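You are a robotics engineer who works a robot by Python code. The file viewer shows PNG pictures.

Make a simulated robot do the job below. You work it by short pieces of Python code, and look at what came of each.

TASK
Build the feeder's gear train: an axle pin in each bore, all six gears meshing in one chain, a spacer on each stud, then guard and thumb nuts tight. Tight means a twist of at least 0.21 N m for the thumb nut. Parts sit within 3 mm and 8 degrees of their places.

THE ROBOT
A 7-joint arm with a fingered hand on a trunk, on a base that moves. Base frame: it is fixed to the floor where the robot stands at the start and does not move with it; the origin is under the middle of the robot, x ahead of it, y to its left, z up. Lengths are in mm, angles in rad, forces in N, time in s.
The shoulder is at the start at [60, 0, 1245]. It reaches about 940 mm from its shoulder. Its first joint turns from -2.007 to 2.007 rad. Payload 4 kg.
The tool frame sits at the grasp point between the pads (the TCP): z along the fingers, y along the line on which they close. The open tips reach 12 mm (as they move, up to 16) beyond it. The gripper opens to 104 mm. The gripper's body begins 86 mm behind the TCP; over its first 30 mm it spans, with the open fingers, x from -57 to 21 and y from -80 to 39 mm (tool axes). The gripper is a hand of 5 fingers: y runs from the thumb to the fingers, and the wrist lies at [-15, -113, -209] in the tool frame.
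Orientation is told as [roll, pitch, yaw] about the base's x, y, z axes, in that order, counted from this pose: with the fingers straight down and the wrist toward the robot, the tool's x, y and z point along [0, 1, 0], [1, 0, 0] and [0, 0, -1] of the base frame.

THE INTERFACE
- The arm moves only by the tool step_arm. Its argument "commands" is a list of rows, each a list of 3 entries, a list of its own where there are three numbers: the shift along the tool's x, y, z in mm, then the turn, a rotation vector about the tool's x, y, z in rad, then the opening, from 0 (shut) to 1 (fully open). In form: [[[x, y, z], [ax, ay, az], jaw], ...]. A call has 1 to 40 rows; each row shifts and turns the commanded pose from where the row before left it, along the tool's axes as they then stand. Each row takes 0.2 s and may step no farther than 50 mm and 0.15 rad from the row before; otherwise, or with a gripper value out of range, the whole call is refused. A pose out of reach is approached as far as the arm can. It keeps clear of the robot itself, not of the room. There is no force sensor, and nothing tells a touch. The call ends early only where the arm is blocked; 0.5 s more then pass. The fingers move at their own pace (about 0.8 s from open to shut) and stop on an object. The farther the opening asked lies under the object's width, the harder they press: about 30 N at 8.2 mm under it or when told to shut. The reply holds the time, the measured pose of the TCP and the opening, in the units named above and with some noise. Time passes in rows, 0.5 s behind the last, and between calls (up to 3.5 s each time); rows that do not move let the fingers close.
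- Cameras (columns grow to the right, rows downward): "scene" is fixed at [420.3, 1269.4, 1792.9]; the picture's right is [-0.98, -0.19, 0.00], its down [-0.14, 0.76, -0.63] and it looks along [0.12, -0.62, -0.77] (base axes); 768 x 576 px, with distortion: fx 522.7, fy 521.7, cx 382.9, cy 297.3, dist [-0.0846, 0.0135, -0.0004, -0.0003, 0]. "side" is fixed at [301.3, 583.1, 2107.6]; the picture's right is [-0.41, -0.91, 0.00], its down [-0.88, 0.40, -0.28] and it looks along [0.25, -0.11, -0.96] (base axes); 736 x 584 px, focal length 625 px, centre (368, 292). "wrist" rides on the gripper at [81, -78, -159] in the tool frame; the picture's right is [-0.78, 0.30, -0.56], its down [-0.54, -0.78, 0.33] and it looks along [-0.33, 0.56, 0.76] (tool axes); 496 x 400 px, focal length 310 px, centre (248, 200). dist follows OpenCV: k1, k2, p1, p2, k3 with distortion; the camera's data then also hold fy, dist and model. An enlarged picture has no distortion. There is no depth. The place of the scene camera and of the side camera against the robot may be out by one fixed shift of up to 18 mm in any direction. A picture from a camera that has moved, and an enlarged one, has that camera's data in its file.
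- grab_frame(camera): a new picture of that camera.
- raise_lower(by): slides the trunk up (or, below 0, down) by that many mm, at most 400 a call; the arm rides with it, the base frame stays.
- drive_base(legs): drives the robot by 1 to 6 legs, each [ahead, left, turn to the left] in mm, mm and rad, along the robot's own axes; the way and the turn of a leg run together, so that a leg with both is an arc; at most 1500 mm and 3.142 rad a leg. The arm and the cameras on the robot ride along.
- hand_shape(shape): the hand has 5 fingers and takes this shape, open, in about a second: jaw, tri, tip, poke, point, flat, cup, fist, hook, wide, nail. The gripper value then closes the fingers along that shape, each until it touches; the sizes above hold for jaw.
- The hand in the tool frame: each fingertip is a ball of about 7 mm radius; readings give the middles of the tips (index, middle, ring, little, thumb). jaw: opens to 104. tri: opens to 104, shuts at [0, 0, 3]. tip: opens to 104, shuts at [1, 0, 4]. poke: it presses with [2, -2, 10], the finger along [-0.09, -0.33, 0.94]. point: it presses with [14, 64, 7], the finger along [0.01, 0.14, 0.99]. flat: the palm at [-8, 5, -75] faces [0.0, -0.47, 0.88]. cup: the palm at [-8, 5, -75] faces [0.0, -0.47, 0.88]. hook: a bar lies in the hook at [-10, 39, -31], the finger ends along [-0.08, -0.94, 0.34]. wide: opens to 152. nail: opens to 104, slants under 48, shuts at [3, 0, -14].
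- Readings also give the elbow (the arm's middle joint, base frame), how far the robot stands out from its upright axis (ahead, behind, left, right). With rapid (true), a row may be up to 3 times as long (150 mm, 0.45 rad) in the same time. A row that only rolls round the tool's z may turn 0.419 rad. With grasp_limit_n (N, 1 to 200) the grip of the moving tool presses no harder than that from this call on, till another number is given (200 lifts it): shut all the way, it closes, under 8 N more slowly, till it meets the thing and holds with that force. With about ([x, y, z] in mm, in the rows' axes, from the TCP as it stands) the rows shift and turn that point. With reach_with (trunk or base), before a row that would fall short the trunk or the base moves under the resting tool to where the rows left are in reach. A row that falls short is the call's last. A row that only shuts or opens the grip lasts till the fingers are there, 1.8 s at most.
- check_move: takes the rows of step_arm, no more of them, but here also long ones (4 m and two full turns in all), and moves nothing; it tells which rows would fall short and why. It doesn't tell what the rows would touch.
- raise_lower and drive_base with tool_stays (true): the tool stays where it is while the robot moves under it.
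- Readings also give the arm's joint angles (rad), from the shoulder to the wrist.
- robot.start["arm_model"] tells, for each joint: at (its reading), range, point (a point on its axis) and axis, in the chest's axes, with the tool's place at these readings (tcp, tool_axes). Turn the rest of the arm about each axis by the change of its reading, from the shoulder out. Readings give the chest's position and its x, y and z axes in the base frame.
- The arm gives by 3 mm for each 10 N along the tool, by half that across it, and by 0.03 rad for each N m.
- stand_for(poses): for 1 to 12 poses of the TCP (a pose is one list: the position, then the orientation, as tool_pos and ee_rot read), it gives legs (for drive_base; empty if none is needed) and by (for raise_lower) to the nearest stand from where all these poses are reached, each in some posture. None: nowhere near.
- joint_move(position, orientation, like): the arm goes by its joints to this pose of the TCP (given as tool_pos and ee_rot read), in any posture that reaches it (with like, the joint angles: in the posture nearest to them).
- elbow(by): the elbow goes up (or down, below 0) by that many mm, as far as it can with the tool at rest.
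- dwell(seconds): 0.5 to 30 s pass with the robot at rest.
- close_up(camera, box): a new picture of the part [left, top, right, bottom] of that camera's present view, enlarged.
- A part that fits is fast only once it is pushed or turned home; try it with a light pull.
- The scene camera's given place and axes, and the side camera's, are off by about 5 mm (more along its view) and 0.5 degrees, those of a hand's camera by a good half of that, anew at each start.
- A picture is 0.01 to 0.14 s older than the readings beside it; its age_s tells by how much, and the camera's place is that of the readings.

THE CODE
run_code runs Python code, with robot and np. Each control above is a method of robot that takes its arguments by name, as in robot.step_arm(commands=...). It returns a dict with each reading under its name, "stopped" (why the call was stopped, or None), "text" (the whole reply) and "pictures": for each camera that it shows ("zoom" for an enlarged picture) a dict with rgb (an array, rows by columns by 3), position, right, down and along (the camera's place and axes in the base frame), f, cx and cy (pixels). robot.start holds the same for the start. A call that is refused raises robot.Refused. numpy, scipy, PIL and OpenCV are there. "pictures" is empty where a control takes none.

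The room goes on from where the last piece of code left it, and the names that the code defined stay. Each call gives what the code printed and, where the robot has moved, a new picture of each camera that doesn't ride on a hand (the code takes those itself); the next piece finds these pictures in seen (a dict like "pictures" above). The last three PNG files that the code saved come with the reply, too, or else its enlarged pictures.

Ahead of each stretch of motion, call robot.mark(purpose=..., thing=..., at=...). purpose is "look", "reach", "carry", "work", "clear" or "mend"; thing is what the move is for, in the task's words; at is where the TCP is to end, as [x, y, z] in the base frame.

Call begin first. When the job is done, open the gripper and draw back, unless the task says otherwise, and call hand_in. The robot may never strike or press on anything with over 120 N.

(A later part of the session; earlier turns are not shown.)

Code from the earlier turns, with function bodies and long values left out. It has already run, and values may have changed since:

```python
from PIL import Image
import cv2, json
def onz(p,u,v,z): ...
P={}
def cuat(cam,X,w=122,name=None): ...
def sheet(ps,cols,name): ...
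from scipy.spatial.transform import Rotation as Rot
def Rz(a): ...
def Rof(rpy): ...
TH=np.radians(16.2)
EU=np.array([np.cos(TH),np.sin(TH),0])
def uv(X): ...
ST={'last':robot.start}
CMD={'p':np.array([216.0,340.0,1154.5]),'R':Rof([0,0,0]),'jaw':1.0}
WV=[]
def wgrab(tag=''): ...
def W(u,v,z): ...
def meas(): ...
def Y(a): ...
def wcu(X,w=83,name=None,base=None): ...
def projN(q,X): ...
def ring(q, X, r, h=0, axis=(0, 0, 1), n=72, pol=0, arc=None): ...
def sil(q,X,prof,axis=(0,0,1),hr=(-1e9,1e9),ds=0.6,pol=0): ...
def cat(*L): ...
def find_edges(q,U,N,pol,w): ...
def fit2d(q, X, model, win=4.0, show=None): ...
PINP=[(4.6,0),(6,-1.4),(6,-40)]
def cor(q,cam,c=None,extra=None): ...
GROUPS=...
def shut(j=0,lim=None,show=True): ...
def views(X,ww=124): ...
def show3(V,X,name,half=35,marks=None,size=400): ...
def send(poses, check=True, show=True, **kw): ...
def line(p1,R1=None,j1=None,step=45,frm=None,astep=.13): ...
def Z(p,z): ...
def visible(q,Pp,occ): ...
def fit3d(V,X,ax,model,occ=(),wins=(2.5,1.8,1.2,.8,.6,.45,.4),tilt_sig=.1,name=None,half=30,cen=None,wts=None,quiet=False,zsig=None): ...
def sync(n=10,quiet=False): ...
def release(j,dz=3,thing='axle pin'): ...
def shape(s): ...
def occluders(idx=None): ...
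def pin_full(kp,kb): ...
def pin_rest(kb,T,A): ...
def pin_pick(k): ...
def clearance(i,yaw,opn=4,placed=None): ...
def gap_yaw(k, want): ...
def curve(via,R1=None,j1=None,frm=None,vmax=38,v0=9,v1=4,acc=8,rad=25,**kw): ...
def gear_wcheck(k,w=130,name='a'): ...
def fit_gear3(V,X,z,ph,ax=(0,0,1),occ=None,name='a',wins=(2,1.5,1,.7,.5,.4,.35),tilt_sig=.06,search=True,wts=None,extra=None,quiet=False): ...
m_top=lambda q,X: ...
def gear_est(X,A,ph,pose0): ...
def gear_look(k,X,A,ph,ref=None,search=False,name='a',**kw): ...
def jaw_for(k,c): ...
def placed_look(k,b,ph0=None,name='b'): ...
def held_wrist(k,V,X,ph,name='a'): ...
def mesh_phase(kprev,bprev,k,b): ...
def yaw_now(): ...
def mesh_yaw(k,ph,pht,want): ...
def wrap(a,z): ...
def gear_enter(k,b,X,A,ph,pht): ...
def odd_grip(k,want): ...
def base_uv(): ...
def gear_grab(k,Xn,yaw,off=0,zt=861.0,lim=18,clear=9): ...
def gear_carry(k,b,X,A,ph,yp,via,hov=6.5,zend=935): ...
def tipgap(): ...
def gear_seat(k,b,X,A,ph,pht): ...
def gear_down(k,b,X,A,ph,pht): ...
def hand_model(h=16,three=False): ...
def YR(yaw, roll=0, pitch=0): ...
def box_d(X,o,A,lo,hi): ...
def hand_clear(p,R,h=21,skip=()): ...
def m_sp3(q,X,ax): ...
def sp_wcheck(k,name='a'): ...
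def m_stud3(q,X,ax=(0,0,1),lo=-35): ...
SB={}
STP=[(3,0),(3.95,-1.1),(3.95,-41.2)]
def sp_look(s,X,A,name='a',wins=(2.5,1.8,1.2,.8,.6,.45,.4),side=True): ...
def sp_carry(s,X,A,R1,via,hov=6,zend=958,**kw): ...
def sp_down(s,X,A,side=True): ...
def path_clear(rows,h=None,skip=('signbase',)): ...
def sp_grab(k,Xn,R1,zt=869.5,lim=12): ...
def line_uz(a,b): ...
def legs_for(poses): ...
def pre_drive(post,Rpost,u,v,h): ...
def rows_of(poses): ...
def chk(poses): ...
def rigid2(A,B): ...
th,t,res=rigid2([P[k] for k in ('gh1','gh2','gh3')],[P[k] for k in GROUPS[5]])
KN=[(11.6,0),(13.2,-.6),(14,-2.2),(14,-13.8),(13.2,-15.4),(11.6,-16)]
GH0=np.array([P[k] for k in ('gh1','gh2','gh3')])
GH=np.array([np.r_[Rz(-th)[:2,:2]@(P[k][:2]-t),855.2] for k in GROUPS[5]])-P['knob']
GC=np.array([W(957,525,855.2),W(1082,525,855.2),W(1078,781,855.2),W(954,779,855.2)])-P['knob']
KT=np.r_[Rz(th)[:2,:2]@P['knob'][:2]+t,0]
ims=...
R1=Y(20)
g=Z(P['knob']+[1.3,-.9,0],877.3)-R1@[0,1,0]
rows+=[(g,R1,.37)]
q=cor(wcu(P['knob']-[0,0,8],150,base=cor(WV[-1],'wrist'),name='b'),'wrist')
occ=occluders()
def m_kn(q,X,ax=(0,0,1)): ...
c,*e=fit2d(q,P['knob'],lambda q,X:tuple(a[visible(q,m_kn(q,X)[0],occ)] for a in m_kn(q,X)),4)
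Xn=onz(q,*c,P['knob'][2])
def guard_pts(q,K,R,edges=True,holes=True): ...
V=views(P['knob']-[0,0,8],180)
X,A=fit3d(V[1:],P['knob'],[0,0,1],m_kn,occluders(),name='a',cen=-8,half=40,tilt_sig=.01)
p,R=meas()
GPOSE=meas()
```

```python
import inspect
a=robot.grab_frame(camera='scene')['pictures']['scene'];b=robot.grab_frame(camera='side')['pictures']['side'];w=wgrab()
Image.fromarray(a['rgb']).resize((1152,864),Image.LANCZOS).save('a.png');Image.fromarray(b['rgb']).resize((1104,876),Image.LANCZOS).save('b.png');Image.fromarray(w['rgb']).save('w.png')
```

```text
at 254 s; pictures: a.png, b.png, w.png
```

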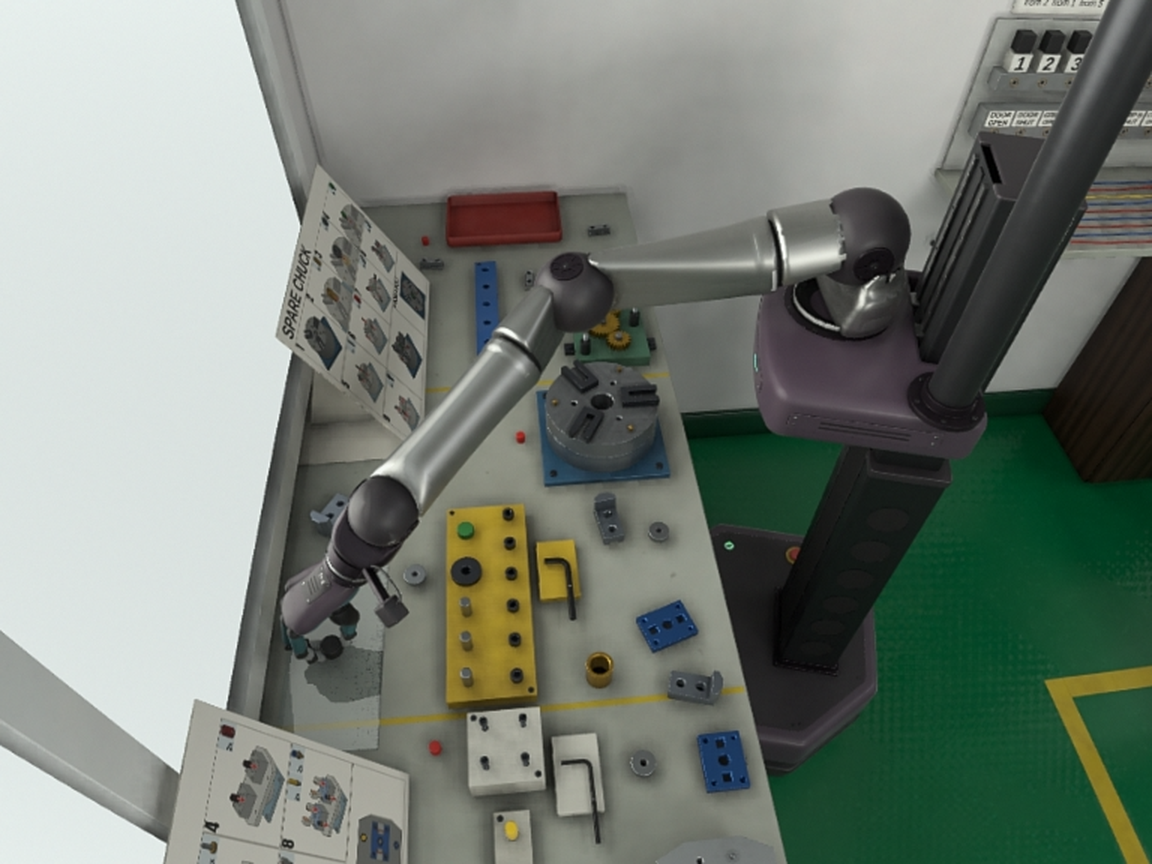

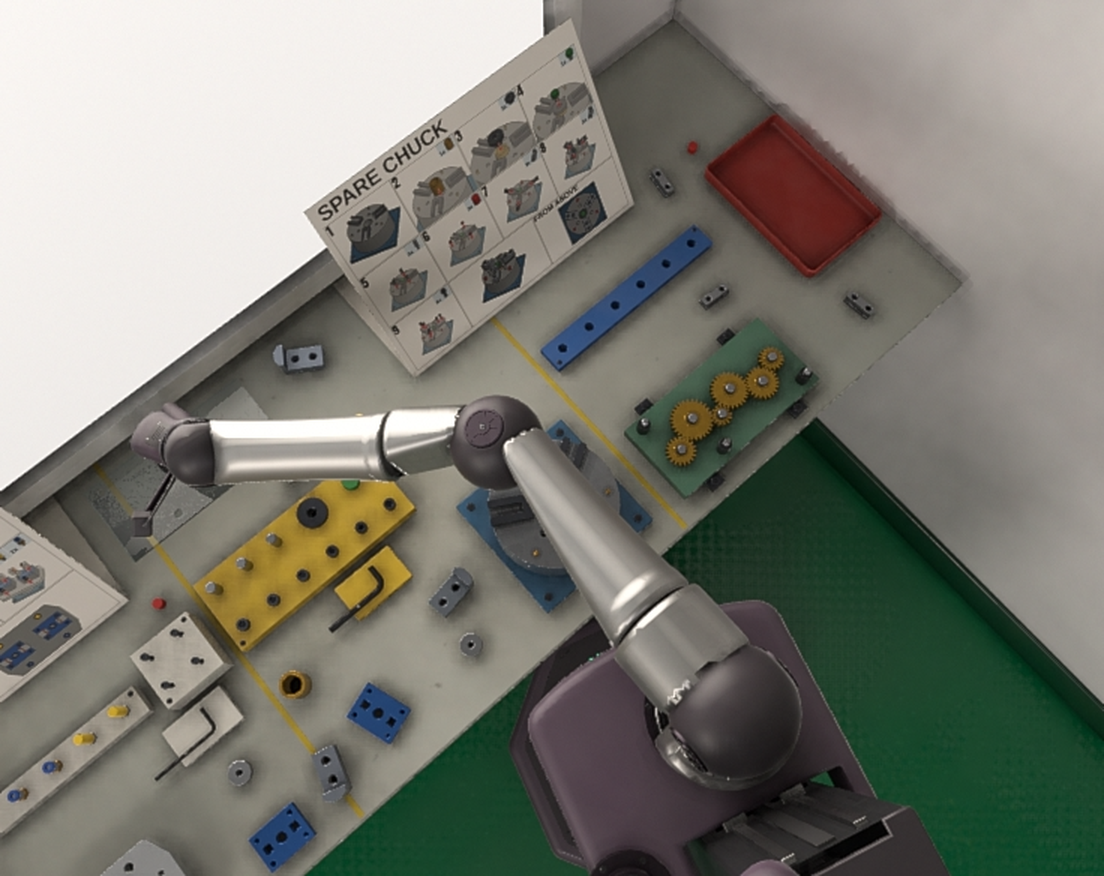

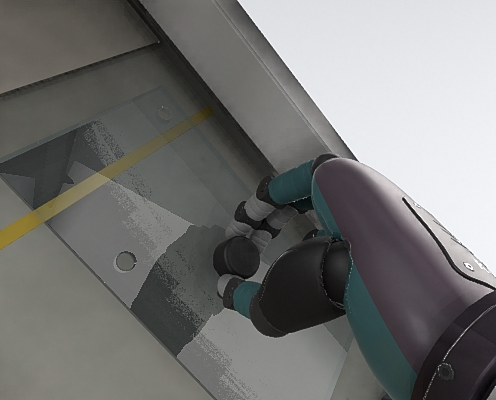

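```python
p0=CMD['p'].copy();R0=CMD['R'].copy()
tgt=p0+[0,0,70]-EU*15 if len(EU)==3 else None
print(EU,tgt)
robot.mark(purpose='carry',thing='guard',at=[568.2,202.0,922.0])
rows=[(p0+[0,0,dz]-EU*du,R0,0) for dz,du in [(3,0),(8,0),(15,1),(24,3),(35,6),(47,10),(58,13),(66,15),(70,15),(70,15)]]
r=send(rows)
p,R=meas();X=p+[0,0,-15]
wgrab();qs=cuat('side',X,200);qc=cuat('scene',X,220)
sheet([qc['rgb'][:560,:730],qs['rgb'][:560,:730]],2,'a');Image.fromarray(WV[-1]['rgb']).save('w.png')
```

```text
[0.96  0.279 0.   ] [781.325 907.039 946.496]
t 256.4 pos [781.8, 906.9, 945.0] rot [-0.002, 0.003, 0.63] w 17.7 stopped None q [-0.185, 1.677, 1.473, 0.984, -2.025, 0.908, 0.733] base [164.4, 435.5, 0.007]
   err [ 0.475 -0.139 -1.496] rot err mrad [ -2.9   2.3 630. ] tips [9.2, 18.1, 4.4] [-7.6, 17.3, 3.6] [0.5, -15.3, 3.0] rows 10
at 256 s; pictures: scene, side, a.png, w.png
```

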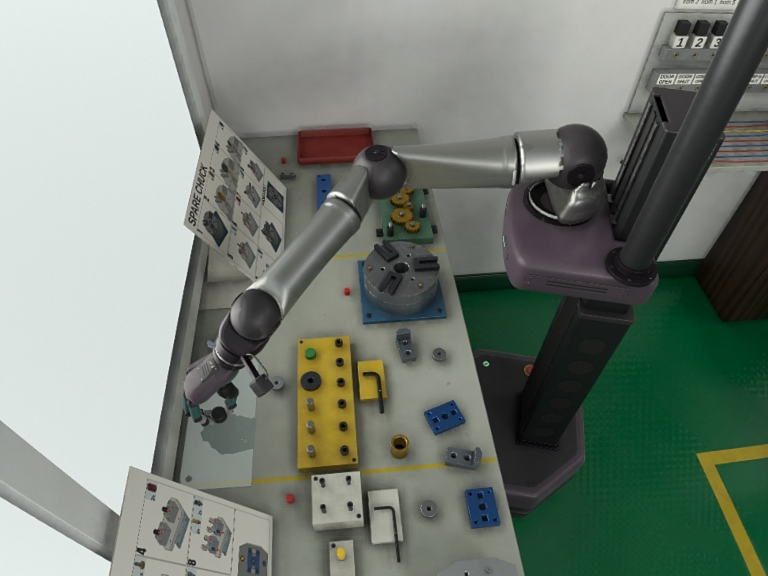

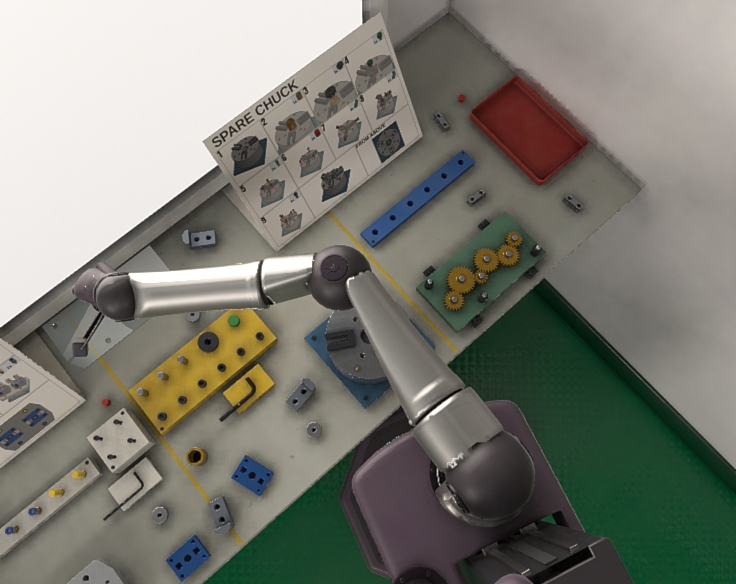

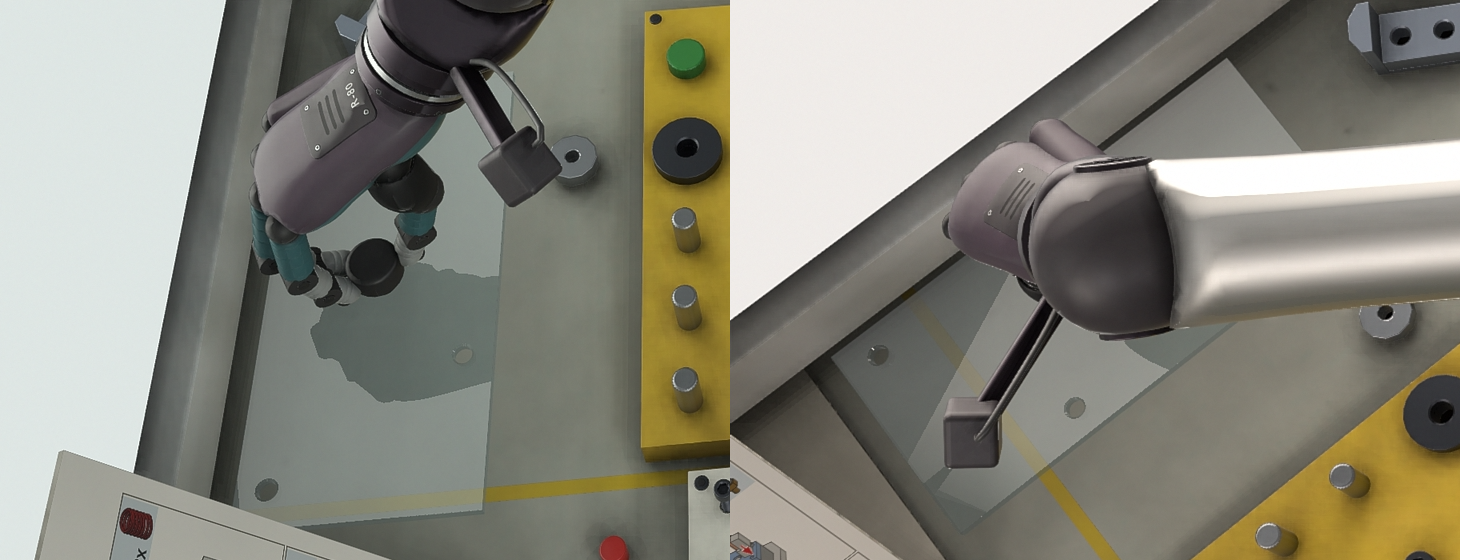

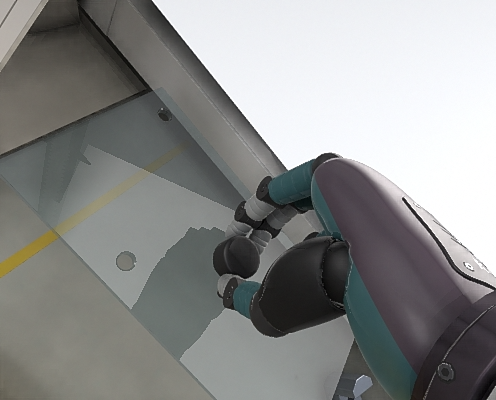

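```python
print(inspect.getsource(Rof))
R0=np.array([[0,1,0],[1,0,0],[0,0,-1.]])
print(Rof([0,0,.63]),CMD['R'])
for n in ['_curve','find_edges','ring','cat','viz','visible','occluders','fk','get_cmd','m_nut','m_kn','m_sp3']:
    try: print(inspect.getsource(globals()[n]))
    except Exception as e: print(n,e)
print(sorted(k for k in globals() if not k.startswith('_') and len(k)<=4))
```

```text
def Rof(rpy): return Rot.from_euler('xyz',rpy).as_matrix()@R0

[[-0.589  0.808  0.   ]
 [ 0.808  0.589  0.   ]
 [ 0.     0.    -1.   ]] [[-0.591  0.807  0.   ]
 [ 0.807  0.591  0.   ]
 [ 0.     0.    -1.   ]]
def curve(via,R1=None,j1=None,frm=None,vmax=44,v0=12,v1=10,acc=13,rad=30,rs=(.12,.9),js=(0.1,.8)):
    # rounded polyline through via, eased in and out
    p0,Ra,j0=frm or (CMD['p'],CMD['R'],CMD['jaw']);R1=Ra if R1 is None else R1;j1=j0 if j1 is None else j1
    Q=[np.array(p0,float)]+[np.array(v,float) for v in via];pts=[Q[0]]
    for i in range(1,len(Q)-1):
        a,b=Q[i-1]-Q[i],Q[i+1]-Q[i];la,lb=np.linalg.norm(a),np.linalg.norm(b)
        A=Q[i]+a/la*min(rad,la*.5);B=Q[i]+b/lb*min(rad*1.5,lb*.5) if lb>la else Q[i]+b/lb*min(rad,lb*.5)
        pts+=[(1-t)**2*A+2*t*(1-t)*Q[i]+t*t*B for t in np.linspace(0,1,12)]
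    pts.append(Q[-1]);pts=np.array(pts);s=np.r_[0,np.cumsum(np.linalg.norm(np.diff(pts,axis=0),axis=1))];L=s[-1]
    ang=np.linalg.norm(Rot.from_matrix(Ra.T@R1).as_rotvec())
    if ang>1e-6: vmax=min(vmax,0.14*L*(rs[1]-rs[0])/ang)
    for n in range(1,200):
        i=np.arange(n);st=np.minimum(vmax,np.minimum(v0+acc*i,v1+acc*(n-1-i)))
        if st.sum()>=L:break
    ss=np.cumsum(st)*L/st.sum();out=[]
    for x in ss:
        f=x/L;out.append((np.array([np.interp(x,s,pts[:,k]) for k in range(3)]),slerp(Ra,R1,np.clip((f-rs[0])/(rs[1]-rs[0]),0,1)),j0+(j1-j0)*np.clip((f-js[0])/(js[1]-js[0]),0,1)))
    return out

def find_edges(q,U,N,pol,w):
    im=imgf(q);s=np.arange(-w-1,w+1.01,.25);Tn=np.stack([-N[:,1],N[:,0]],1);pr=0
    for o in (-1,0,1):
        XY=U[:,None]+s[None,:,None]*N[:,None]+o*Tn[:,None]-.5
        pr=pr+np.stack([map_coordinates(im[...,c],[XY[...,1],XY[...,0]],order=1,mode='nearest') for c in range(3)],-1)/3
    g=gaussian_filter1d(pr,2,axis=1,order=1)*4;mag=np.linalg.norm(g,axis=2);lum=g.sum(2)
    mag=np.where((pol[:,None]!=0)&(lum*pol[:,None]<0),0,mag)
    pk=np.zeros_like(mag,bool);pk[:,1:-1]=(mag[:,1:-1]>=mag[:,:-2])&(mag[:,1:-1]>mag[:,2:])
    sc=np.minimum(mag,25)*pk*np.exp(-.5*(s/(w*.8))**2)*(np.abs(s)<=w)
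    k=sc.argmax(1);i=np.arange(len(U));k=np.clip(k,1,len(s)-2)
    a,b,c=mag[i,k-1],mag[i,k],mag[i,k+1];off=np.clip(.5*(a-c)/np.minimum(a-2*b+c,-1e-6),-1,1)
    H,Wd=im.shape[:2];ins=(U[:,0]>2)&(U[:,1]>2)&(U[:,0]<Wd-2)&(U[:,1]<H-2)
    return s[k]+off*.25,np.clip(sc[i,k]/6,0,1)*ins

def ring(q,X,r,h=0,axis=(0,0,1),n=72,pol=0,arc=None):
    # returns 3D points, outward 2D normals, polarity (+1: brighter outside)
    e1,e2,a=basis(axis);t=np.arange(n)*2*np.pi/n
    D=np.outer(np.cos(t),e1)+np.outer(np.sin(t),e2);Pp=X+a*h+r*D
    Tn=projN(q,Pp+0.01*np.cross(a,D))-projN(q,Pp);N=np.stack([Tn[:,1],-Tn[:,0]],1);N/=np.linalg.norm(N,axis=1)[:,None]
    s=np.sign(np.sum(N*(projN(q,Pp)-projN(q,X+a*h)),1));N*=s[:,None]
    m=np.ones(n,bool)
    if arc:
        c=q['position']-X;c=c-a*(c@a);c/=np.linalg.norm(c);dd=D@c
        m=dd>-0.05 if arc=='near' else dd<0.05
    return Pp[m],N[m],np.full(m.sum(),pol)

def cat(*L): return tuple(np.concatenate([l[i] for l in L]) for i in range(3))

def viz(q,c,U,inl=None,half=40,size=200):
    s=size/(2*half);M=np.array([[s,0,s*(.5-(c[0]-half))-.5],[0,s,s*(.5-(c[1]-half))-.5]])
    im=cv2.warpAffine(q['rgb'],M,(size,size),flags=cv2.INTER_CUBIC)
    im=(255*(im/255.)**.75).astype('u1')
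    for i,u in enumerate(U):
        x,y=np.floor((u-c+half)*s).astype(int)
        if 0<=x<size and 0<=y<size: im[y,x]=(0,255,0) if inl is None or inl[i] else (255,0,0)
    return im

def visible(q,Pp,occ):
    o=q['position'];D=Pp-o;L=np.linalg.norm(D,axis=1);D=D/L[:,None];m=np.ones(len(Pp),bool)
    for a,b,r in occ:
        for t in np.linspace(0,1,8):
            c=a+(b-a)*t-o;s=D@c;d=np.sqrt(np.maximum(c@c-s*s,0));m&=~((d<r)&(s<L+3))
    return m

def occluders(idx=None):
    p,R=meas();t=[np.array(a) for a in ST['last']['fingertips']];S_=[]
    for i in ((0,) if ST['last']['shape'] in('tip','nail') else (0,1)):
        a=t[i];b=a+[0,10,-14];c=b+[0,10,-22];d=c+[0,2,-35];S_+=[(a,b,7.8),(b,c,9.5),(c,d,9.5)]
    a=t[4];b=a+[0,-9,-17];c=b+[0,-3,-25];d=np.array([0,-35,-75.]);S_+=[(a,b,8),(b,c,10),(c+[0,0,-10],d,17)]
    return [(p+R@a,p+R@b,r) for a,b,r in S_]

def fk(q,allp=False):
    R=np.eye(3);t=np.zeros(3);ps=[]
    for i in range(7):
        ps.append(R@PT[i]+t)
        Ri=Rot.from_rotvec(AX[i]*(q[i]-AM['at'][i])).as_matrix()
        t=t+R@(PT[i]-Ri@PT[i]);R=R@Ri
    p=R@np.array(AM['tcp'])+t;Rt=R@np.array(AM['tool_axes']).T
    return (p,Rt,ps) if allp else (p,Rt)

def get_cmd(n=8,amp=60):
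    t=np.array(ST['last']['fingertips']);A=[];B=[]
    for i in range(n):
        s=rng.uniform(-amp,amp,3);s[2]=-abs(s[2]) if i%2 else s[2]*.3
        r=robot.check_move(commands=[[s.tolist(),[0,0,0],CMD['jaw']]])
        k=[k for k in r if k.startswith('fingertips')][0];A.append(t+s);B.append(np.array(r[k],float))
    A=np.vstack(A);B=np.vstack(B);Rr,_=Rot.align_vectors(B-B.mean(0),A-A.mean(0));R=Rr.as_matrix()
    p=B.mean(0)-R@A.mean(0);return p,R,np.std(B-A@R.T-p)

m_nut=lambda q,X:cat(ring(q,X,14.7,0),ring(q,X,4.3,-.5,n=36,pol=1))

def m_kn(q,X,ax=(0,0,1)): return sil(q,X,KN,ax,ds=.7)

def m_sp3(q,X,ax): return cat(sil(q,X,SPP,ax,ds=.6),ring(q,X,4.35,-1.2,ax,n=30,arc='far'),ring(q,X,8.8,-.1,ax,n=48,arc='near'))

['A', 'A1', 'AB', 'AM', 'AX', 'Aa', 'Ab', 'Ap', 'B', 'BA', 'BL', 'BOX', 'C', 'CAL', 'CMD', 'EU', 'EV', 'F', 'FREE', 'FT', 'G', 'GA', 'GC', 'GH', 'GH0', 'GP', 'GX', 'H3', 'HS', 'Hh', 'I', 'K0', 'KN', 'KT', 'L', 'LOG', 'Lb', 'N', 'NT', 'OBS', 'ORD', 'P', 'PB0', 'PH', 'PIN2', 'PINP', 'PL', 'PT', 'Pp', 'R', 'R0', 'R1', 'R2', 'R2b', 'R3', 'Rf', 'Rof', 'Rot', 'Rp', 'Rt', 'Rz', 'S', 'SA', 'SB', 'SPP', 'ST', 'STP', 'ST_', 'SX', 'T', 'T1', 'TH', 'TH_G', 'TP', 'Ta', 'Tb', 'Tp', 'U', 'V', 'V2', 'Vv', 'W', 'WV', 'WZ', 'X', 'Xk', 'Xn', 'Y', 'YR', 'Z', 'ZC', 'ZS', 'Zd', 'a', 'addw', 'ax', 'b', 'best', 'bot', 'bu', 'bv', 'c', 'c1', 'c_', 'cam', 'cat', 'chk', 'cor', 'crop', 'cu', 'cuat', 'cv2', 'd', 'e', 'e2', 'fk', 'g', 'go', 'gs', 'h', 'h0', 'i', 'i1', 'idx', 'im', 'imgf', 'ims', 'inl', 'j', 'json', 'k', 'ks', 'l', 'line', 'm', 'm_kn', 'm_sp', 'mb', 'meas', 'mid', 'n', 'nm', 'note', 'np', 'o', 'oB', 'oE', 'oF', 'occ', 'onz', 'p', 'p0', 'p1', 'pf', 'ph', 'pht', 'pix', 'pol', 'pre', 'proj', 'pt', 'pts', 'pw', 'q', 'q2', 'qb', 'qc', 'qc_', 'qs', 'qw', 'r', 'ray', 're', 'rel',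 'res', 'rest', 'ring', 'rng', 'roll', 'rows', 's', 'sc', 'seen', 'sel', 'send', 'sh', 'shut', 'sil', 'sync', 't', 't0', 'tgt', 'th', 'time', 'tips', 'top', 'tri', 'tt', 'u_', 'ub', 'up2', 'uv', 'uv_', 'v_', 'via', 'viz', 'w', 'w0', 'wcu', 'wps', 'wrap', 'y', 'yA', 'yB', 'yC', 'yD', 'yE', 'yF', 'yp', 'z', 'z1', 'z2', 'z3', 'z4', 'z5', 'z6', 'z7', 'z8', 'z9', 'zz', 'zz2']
at 256 s; pictures: none, as the robot has not moved
```

```python
def fit6(Vs,K,Rg,model,occ=(),wins=(3,2,1.4,1,.7,.5),wts=None,tsig=.05,psig=4,quiet=False):
    K=np.array(K,float);Rg=Rg.copy();K_0=K.copy();R_0=Rg.copy()
    for w_ in wins:
        Js=[];ds=[];ws=[];keep=[]
        for iq,q in enumerate(Vs):
            Pp,N,pol=model(q,K,Rg);m=visible(q,Pp,occ);Pp,N,pol=Pp[m],N[m],pol[m]
            U=projN(q,Pp);H_,W_=q['rgb'].shape[:2];m=(U[:,0]>4)&(U[:,1]>4)&(U[:,0]<W_-4)&(U[:,1]<H_-4);Pp,N,pol,U=Pp[m],N[m],pol[m],U[m]
            if not len(Pp): keep.append((np.zeros((0,2)),0));continue
            sc=q['f']/((Pp.mean(0)-q['position'])@q['along']);d,wt=find_edges(q,U,N,pol,max(1.3,w_*sc))
            mv=[np.tile(e,(len(Pp),1)) for e in np.eye(3)]+[np.cross(e,Pp-K) for e in np.eye(3)]
            Js.append(np.stack([((projN(q,Pp+1e-3*m_)-U)*N).sum(1)/1e-3/sc for m_ in mv],1));ds.append(d/sc);ws.append(wt*(1 if wts is None else wts[iq]));keep.append((U,len(U)))
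        J=np.vstack(Js);d=np.concatenate(ds);wt=np.concatenate(ws);x=np.zeros(6)
        Pr=np.diag([1/psig**2]*3+[1/tsig**2]*3)*.3**2;x0=np.r_[K_0-K,Rot.from_matrix(R_0@Rg.T).as_rotvec()]
        for it in range(8):
            e=d-J@x;w2=wt/(1+(e/max(.15,w_*.3))**2);H=(J*w2[:,None]).T@J+Pr;x=np.linalg.solve(H,(J*w2[:,None]).T@d+Pr@x0)
        K=K+x[:3];Rg=Rot.from_rotvec(x[3:]).as_matrix()@Rg
    inl=(np.abs(d-J@x)<.3)&(wt>.2);sd=np.sqrt(np.diag(np.linalg.inv(H)))*.3;o=0;ims=[];fr=[]
    for q,(U,n) in zip(Vs,keep):
        im=(255*(q['rgb']/255.)**.75).astype('u1').copy()
        for u_,k_ in zip(U,inl[o:o+n]):
            x_,y_=np.floor(u_).astype(int);im[y_,x_]=(0,255,0) if k_ else (255,0,0)
        ims.append(im);fr.append((int(inl[o:o+n].sum()),n));o+=n
    ST['ims']=ims
    if not quiet: print('fit6',K.round(2),'rot deg',np.degrees(Rot.from_matrix(Rg).as_rotvec()).round(2),'inl',fr,'sd',sd[:3].round(2),np.degrees(sd[3:]).round(2))
    return K,Rg
def pad(im,H=584,Wd=768):
    o=np.zeros((H,Wd,3),'u1');o[:im.shape[0],:im.shape[1]]=im[:H,:Wd];return o
pm,Rm=meas()
Kg=np.array([796.0,910.6,880.55])+pm-GPOSE[0]
wgrab();wb=cor(WV[-1],'wrist')
Vs=[cor(cuat('side',Kg+[0,0,-25],190),'side'),cor(cuat('scene',Kg+[0,20,-25],200),'scene')]
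K1,Rg1=fit6(Vs,Kg,np.eye(3),guard_pts,occ=occluders())
sheet([pad(i) for i in ST['ims']],2,'a')
print('knob in tool',Rm.T@(K1-pm))
Vw=[cor(wcu(K1+Rg1@GH[1],110,base=wb),'wrist'),cor(wcu(K1+Rg1@GH[2],110,base=wb),'wrist'),wb]
K2,Rg2=fit6(Vw,K1,Rg1,guard_pts,occ=occluders())
sheet(ST['ims'],3,'b')
print('knob in tool',Rm.T@(K2-pm))
print('targets',[ (k,P[k+'top'].round(2)) for k in ('s1','s2','s3')], [ (KT+h).round(2) for h in GH])
print(base_uv(),ST['last']['chest'] if 'chest' in ST['last'] else list(ST['last'].keys()))
```

```text
fit6 [782.41 909.22 949.69] rot deg [-0.05  1.38 -0.12] inl [(146, 269), (89, 268)] sd [0.07 0.06 0.13] [0.07 0.06 0.03]
knob in tool [ 1.503  1.844 -4.703]
fit6 [782.5  908.11 949.62] rot deg [-0.4   2.17 -0.84] inl [(33, 40), (45, 59), (104, 175)] sd [0.06 0.07 0.14] [0.05 0.14 0.04]
knob in tool [ 0.554  1.265 -4.627]
targets [('s1', array([555.24,  85.56, 912.45])), ('s2', array([511.12, 231.85, 912.45])), ('s3', array([580.86, 318.78, 912.45]))] [array([555.61,  85.52, -25.35]), array([511.02, 231.67, -25.35]), array([580.49, 318.82, -25.35])]
[279.373 372.342   0.   ] ['stopped', 'text', 'clock', 'tool_pos', 'ee_rot', 'gripper_width', 'shape', 'fingertips', 'joint angles', 'elbow', "joints allow a turn about the tool's z of", 'trunk travel left (down, up)', 'robot x, y, heading', 'stands out', 'chest position', 'chest axes', 'pictures']
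at 256 s; pictures: a.png, b.png
```

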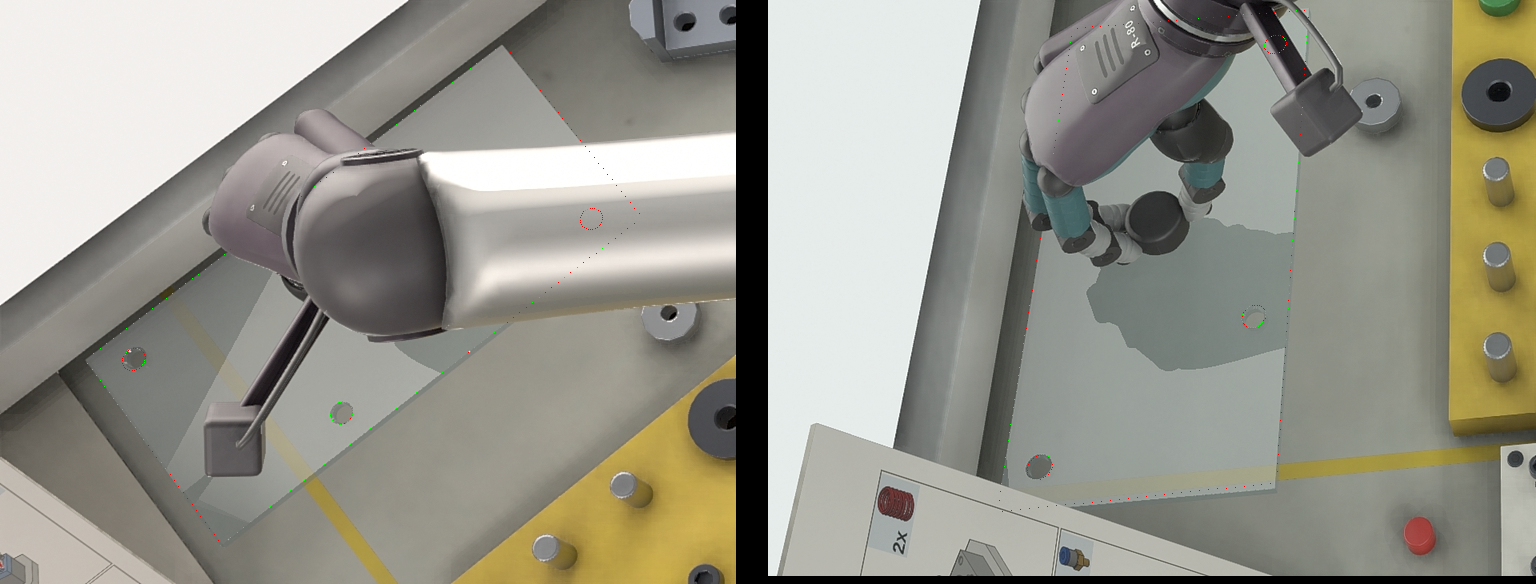

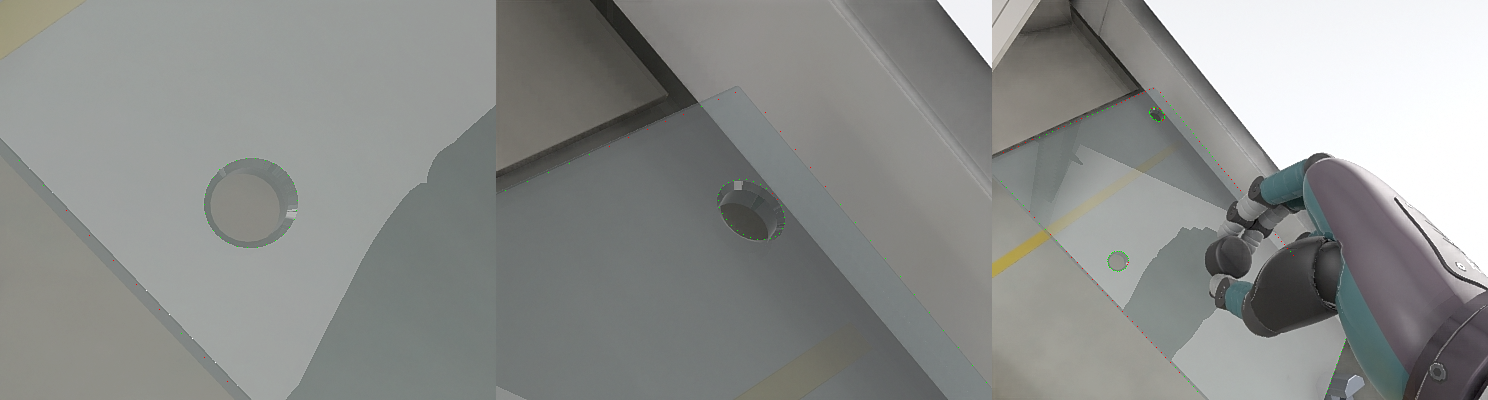

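```python
print(ST['last']['text'])
Rc=Rot.from_rotvec(np.radians([0.1,-1.55,0.25])).as_matrix()
RG=Rc@CMD['R']
hov=np.array([568.2,202.0,965.])
rows=curve([W(900,560,1015),W(640,110,1015),hov],RG,0)
r=robot.check_move(commands=rows_of(rows+line(hov-[0,0,45],frm=rows[-1])));print(len(rows),r['text'])
for (bu_,bv_,bh_) in [(170,300,0.007),(170,300,TH),(200,250,0.007),(170,200,TH)]:
    pp,RR=pre_drive(hov-[0,0,45],RG,bu_,bv_,bh_)
    r=robot.check_move(commands=rows_of([(Z(pp,1015),RR,0),(pp,RR,0)]));print((bu_,bv_,bh_),r['text'])
```

```text
clock: 256.4
tool_pos: [781.8, 906.9, 945.0]
ee_rot: [-0.002, 0.003, 0.63]
gripper_width: 17.7
shape: tri
fingertips: [[9.2, 18.1, 4.4], [-7.6, 17.3, 3.6], [-25.0, -5.7, -65.1], [-36.6, -5.3, -70.9], [0.5, -15.3, 3.0]]
joint angles: [-0.185, 1.677, 1.473, 0.984, -2.025, 0.908, 0.733]
elbow: [568.5, 504.8, 1205.6]
joints allow a turn about the tool's z of: [1.222, -1.047]
trunk travel left (down, up): [-823.0, 167.0]
robot x, y, heading: [164.4, 435.5, 0.007]
stands out: [676.0, 276.0, 506.0, 276.0]
chest position: [168.8, 438.0, 1242.6]
chest axes: [[0.9999, 0.0133, -0.0023], [-0.0133, 0.9999, -0.0019], [0.0023, 0.0019, 1.0]]
25 every row is in reach
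fingertips at the last pose, as now bent (base frame): [[576.0, 219.0, 919.0], [585.0, 205.0, 920.0], [576.0, 178.0, 988.0], [583.0, 169.0, 995.0], [554.0, 192.0, 920.0]]
(170, 300, 0.007) every row is in reach
fingertips at the last pose, as now bent (base frame): [[661.0, 319.0, 919.0], [670.0, 305.0, 919.0], [661.0, 278.0, 988.0], [668.0, 268.0, 994.0], [639.0, 292.0, 919.0]]
(170, 300, np.float64(0.2827433388230814)) every row is in reach
fingertips at the last pose, as now bent (base frame): [[610.0, 188.0, 919.0], [615.0, 172.0, 919.0], [599.0, 149.0, 988.0], [603.0, 137.0, 995.0], [582.0, 168.0, 920.0]]
(200, 250, 0.007) every row is in reach
fingertips at the last pose, as now bent (base frame): [[618.0, 359.0, 919.0], [627.0, 345.0, 919.0], [618.0, 318.0, 988.0], [625.0, 308.0, 994.0], [596.0, 331.0, 919.0]]
(170, 200, np.float64(0.2827433388230814)) every row is in reach
fingertips at the last pose, as now bent (base frame): [[610.0, 288.0, 919.0], [615.0, 272.0, 919.0], [599.0, 249.0, 988.0], [603.0, 237.0, 994.0], [581.0, 268.0, 919.0]]
at 256 s; pictures: scene, side
```

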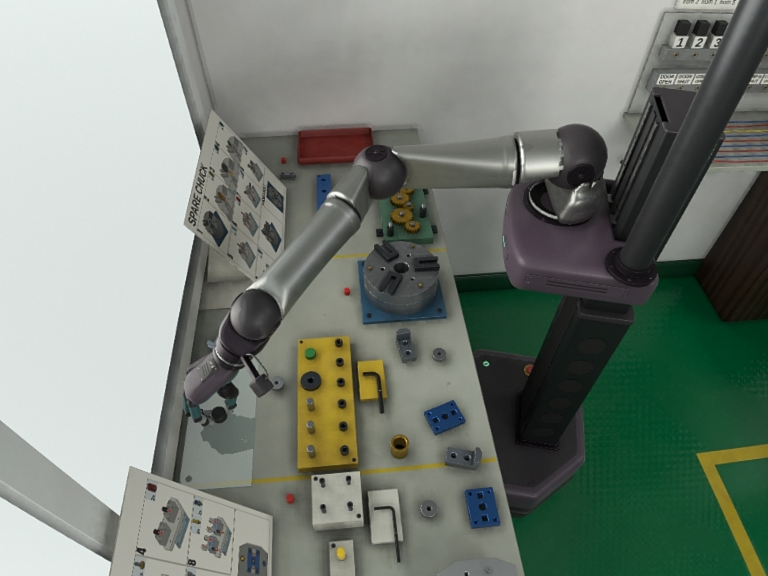

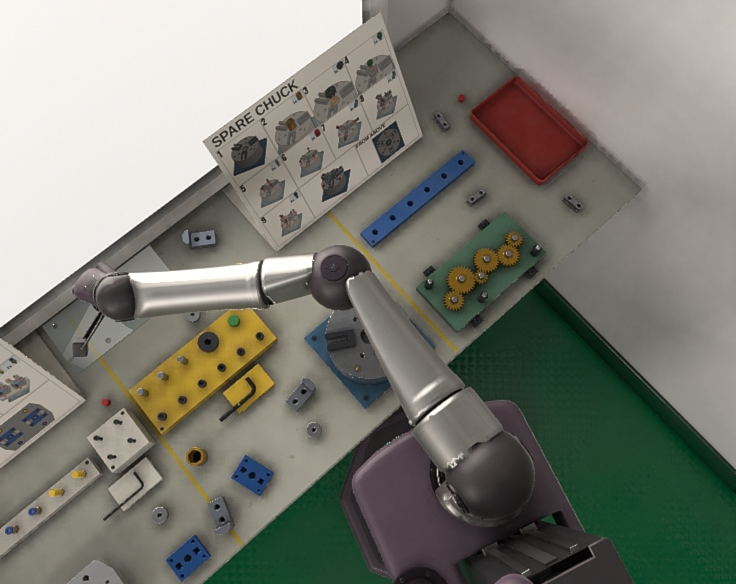

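```python
Rc=Rot.from_rotvec(np.radians([0.1,-1.55,0.1])).as_matrix()
RG=Rc@CMD['R'];KTOOL=np.array([1.1,1.6,-4.65])
pm,Rm=meas();RGT=Rm.T@Rot.from_rotvec(np.radians([-.1,1.55,-.25])).as_matrix()   # guard axes in tool
hov=Z(KT,960.5)-RG@KTOOL
rows=curve([W(915,575,1015),W(640,110,1015),hov],RG,0,vmax=36,v0=8,v1=3,acc=6,rad=60)
rows.append(rows[-1])
for r_ in rows[::2]: print(uv(r_[0]).round(0),end=' ')
robot.mark(purpose='carry',thing='guard',at=(Z(KT,926.5)-RG@KTOOL).tolist())
send(rows);sync()
pm,Rm=meas();Kg=pm+Rm@KTOOL;Rg=Rm@RGT
wgrab();wb=cor(WV[-1],'wrist')
Vs=[cor(cuat('side',Kg+[0,0,-25],170),'side'),cor(cuat('scene',Kg+[0,0,-25],150),'scene')]
K1,Rg1=fit6(Vs,Kg,Rg,guard_pts,occ=occluders())
sheet([pad(i) for i in ST['ims']],2,'a');Image.fromarray(wb['rgb']).save('w.png')
```

```text
[998. 649. 950.] [977. 629. 967.] [940. 596. 995.] [ 897.  542. 1012.] [ 860.  482. 1015.] [ 824.  420. 1015.] [ 787.  359. 1015.] [ 751.  298. 1015.] [ 715.  237. 1015.] [ 679.  176. 1015.] [ 644.  115. 1008.] [619.  68. 983.] [605.  43. 963.] [601.  34. 956.] t 262.8 pos [565.6, 199.8, 959.3] rot [-0.018, -0.018, 0.63] w 17.6 stopped None q [1.866, 1.686, 1.428, 1.897, -1.316, 0.927, -0.733] base [164.4, 435.5, 0.007]
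   err [-2.101 -0.375  3.469] rot err mrad [-5.6  1.9 -3.8] tips [8.4, 19.3, 4.4] [-11.8, 14.9, 2.4] [0.5, -15.3, 3.0] rows 28
   sync drift [-0.93 -0.53  2.73] [-1.9  2.7  1. ] meas-cmd [-1.17  0.15  0.74]
fit6 [566.71 203.16 962.25] rot deg [-1.18 -1.61 -1.18] inl [(172, 279), (106, 231)] sd [0.06 0.07 0.12] [0.06 0.1  0.02]
at 263 s; pictures: scene, side, a.png, w.png
```

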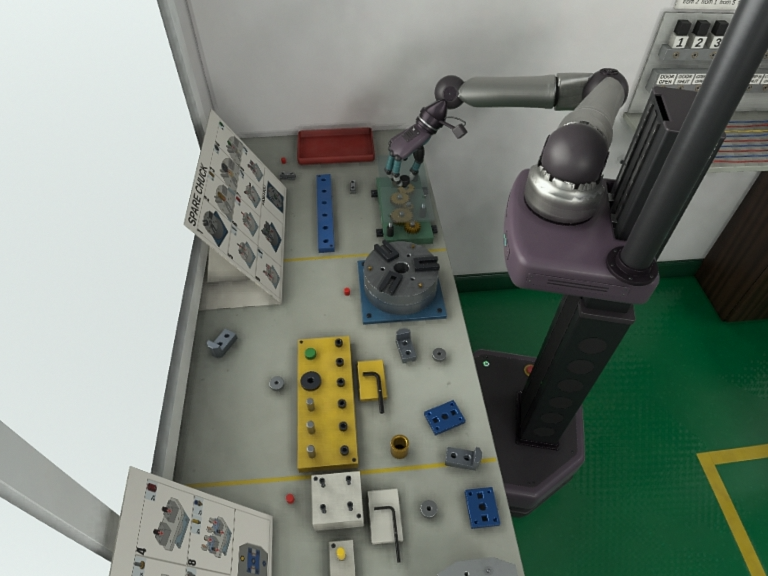

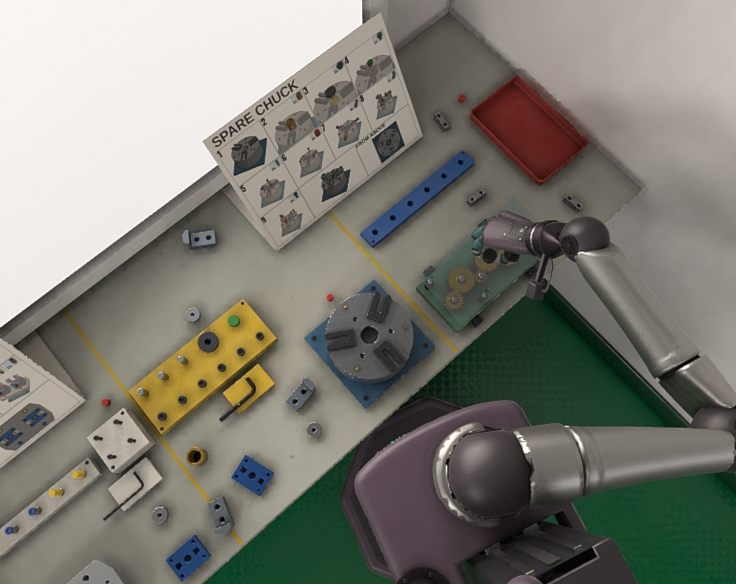

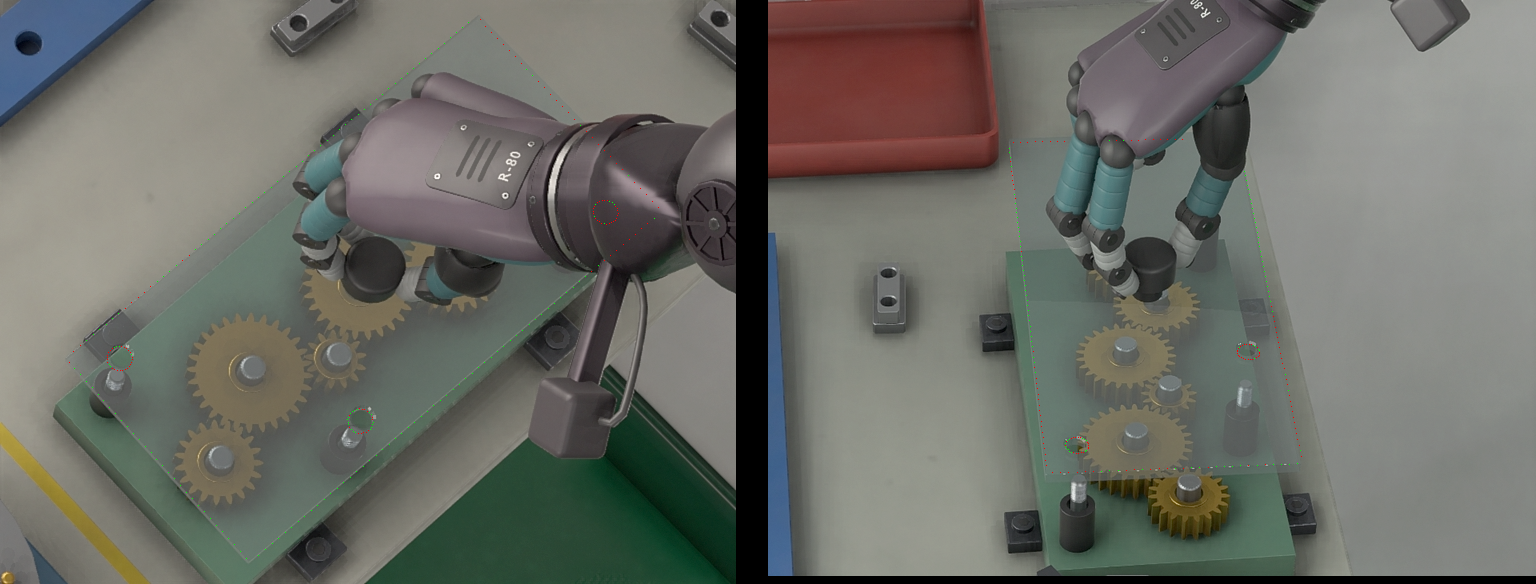

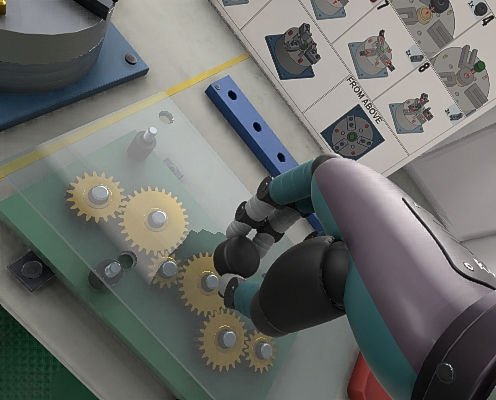

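```python
def gviews(K,Rg):
    wgrab();wb=cor(WV[-1],'wrist');mid_=K+Rg@((GH[1]+GH[2])/2)
    Vs=[cor(cuat('side',mid_+[0,0,-5],122),'side'),cor(cuat('scene',K+[0,30,-35],128),'scene'),cor(cuat('side',K+Rg@np.array([40,-90,-25.]),122),'side')]
    Vw=[cor(wcu(K+Rg@GH[1]+[0,0,-8],100,base=wb),'wrist'),cor(wcu(K+Rg@GH[2]+[0,0,-8],100,base=wb),'wrist'),wb]
    return Vs,Vw
def hand_occ():
    p_,R_=meas();o=occluders()
    for a_,b_,r_ in [([-15,10,-80],[-15,-60,-150],48),([-15,-60,-150],[-15,-113,-209],45),([81,-78,-159],[0,-80,-170],22),([-15,30,-60],[-15,20,-90],38)]:
        o.append((p_+R_@np.array(a_,float),p_+R_@np.array(b_,float),r_))
    return o
Vs,Vw=gviews(K1,Rg1)
K2,Rg2=fit6(Vs,K1,Rg1,guard_pts,occ=hand_occ(),wins=(1.5,1,.7,.5,.4))
ims=[pad(i) for i in ST['ims']];sheet(ims[:2],2,'a')
print('holes-studs',[(K2+Rg2@h-P[k+'top']).round(2) for h,k in zip(GH,('s1','s2','s3'))])
K3,Rg3=fit6(Vw,K2,Rg2,guard_pts,occ=occluders(),wins=(2,1.5,1,.7,.5,.4))
for q,im in zip(Vw,ST['ims']):
    for k in ('s2','s3'):
        for u_ in projN(q,ring(q,P[k+'top'],3,0,n=24)[0]):
            x_,y_=np.floor(u_).astype(int)
            if 0<=x_<im.shape[1] and 0<=y_<im.shape[0]: im[y_,x_]=(255,0,255)
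sheet(ST['ims'],3,'b')
print(ST['last']['elbow'],uv(np.array(ST['last']['elbow'])))
```

```text
fit6 [566.53 204.29 962.14] rot deg [-1.12 -1.44 -1.21] inl [(107, 160), (105, 213), (17, 24)] sd [0.07 0.07 0.16] [0.08 0.14 0.03]
holes-studs [array([-3.15,  2.06, 26.28]), array([-0.48,  2.78, 22.34]), array([ 1.06,  1.52, 22.41])]
fit6 [565.97 206.16 964.82] rot deg [-2.22 -0.14 -1.28] inl [(23, 40), (26, 55), (99, 180)] sd [0.06 0.14 0.26] [0.08 0.2  0.04]
[127.7, 103.1, 1203.5] [ 151.393   63.379 1203.5  ]
at 263 s; pictures: a.png, b.png
```

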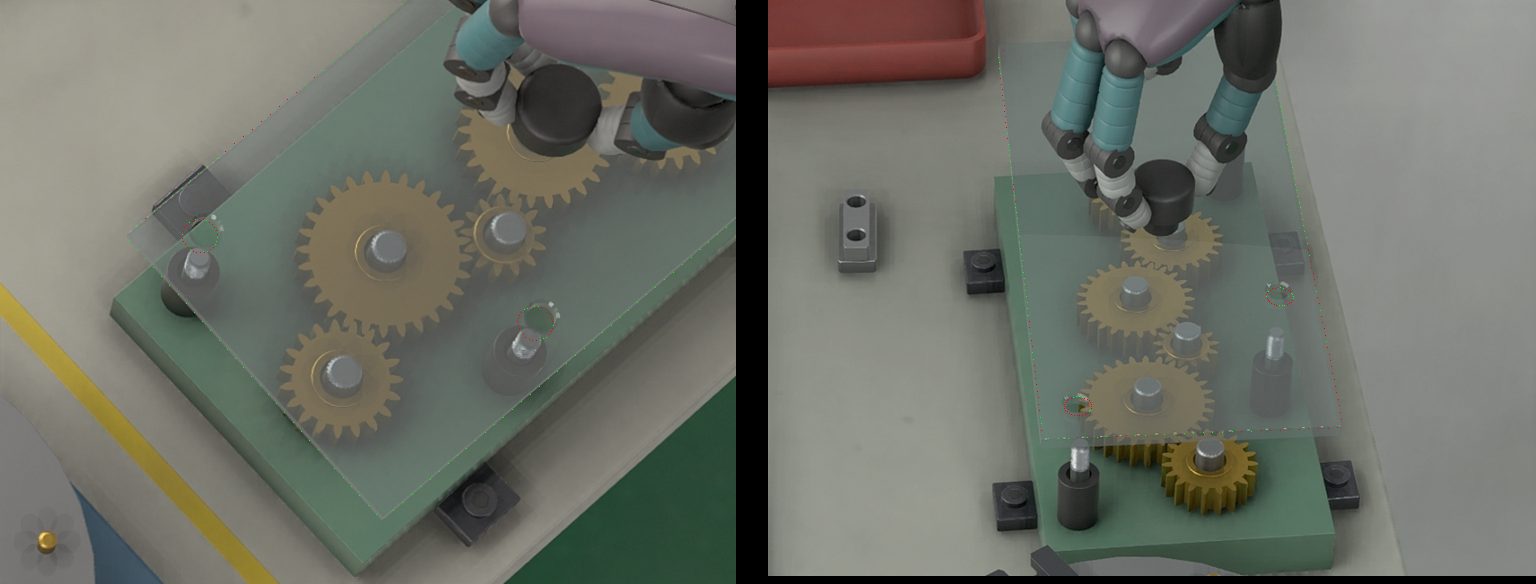

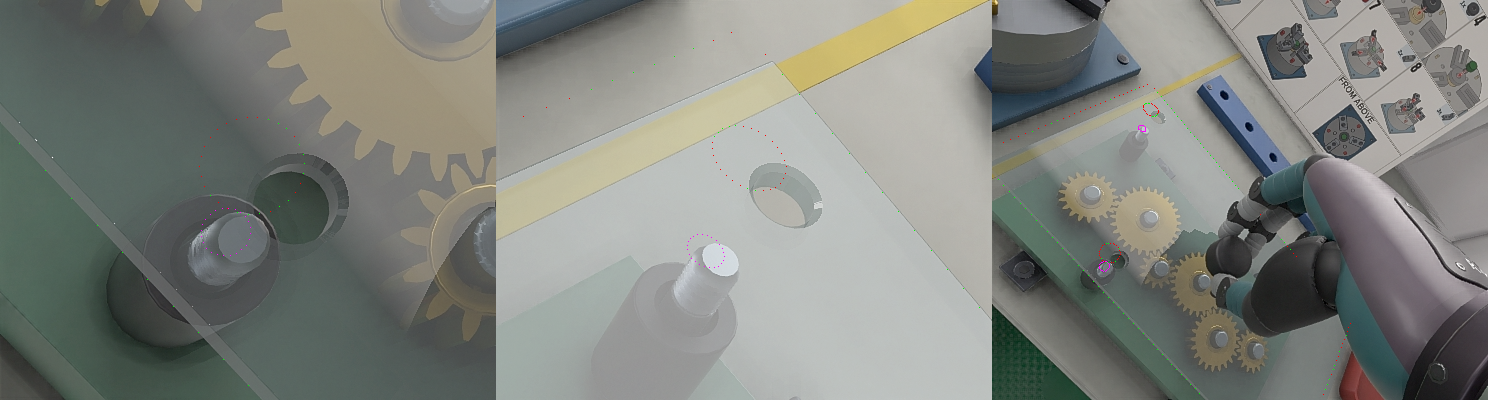

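```python
print(PINP, STP); print({k:np.round(v,1) for k,v in P.items() if k[0] in 'bsn'})
sheet([cv2.resize(Vw[0]['rgb'],None,fx=1.5,fy=1.5,interpolation=cv2.INTER_CUBIC),cv2.resize(Vw[1]['rgb'],None,fx=1.5,fy=1.5,interpolation=cv2.INTER_CUBIC)],2,'a')
```

```text
[(4.6, 0), (6, -1.4), (6, -40)] [(3, 0), (3.95, -1.1), (3.95, -41.2)]
{'b1': array([597.1, 114.4, 871.2]), 'b2': array([571.1, 142.5, 871.2]), 'b3': array([580.3, 188.7, 871.3]), 'b4': array([552.4, 214.9, 871.3]), 'b5': array([563.3, 254.6, 871.2]), 'b6': array([530. , 288.1, 871.2]), 's1top': array([555.2,  85.6, 912.5]), 's2top': array([511.1, 231.9, 912.5]), 's3top': array([580.9, 318.8, 912.4]), 'sp1': array([793. , 437. , 873.6]), 'sp2': array([795.9, 624.3, 873.6]), 'sp3': array([894.3, 647.1, 873.6]), 'n1': array([727.4, 783.4, 864.7]), 'n2': array([412.7, 647.3, 864.7]), 'n3': array([387.5, 971.7, 864.7]), 'sign_topL': array([ 939.5,  616.2, 1107.5]), 'sign_topR': array([1047.7,  213.9, 1115. ]), 'sign_botL': array([791.9, 568.5, 853.4]), 'sign_botR': array([907.6, 170.1, 854.8]), 'benchFR': array([ 597.3, -213.7,  846.8])}
at 263 s; pictures: a.png
```

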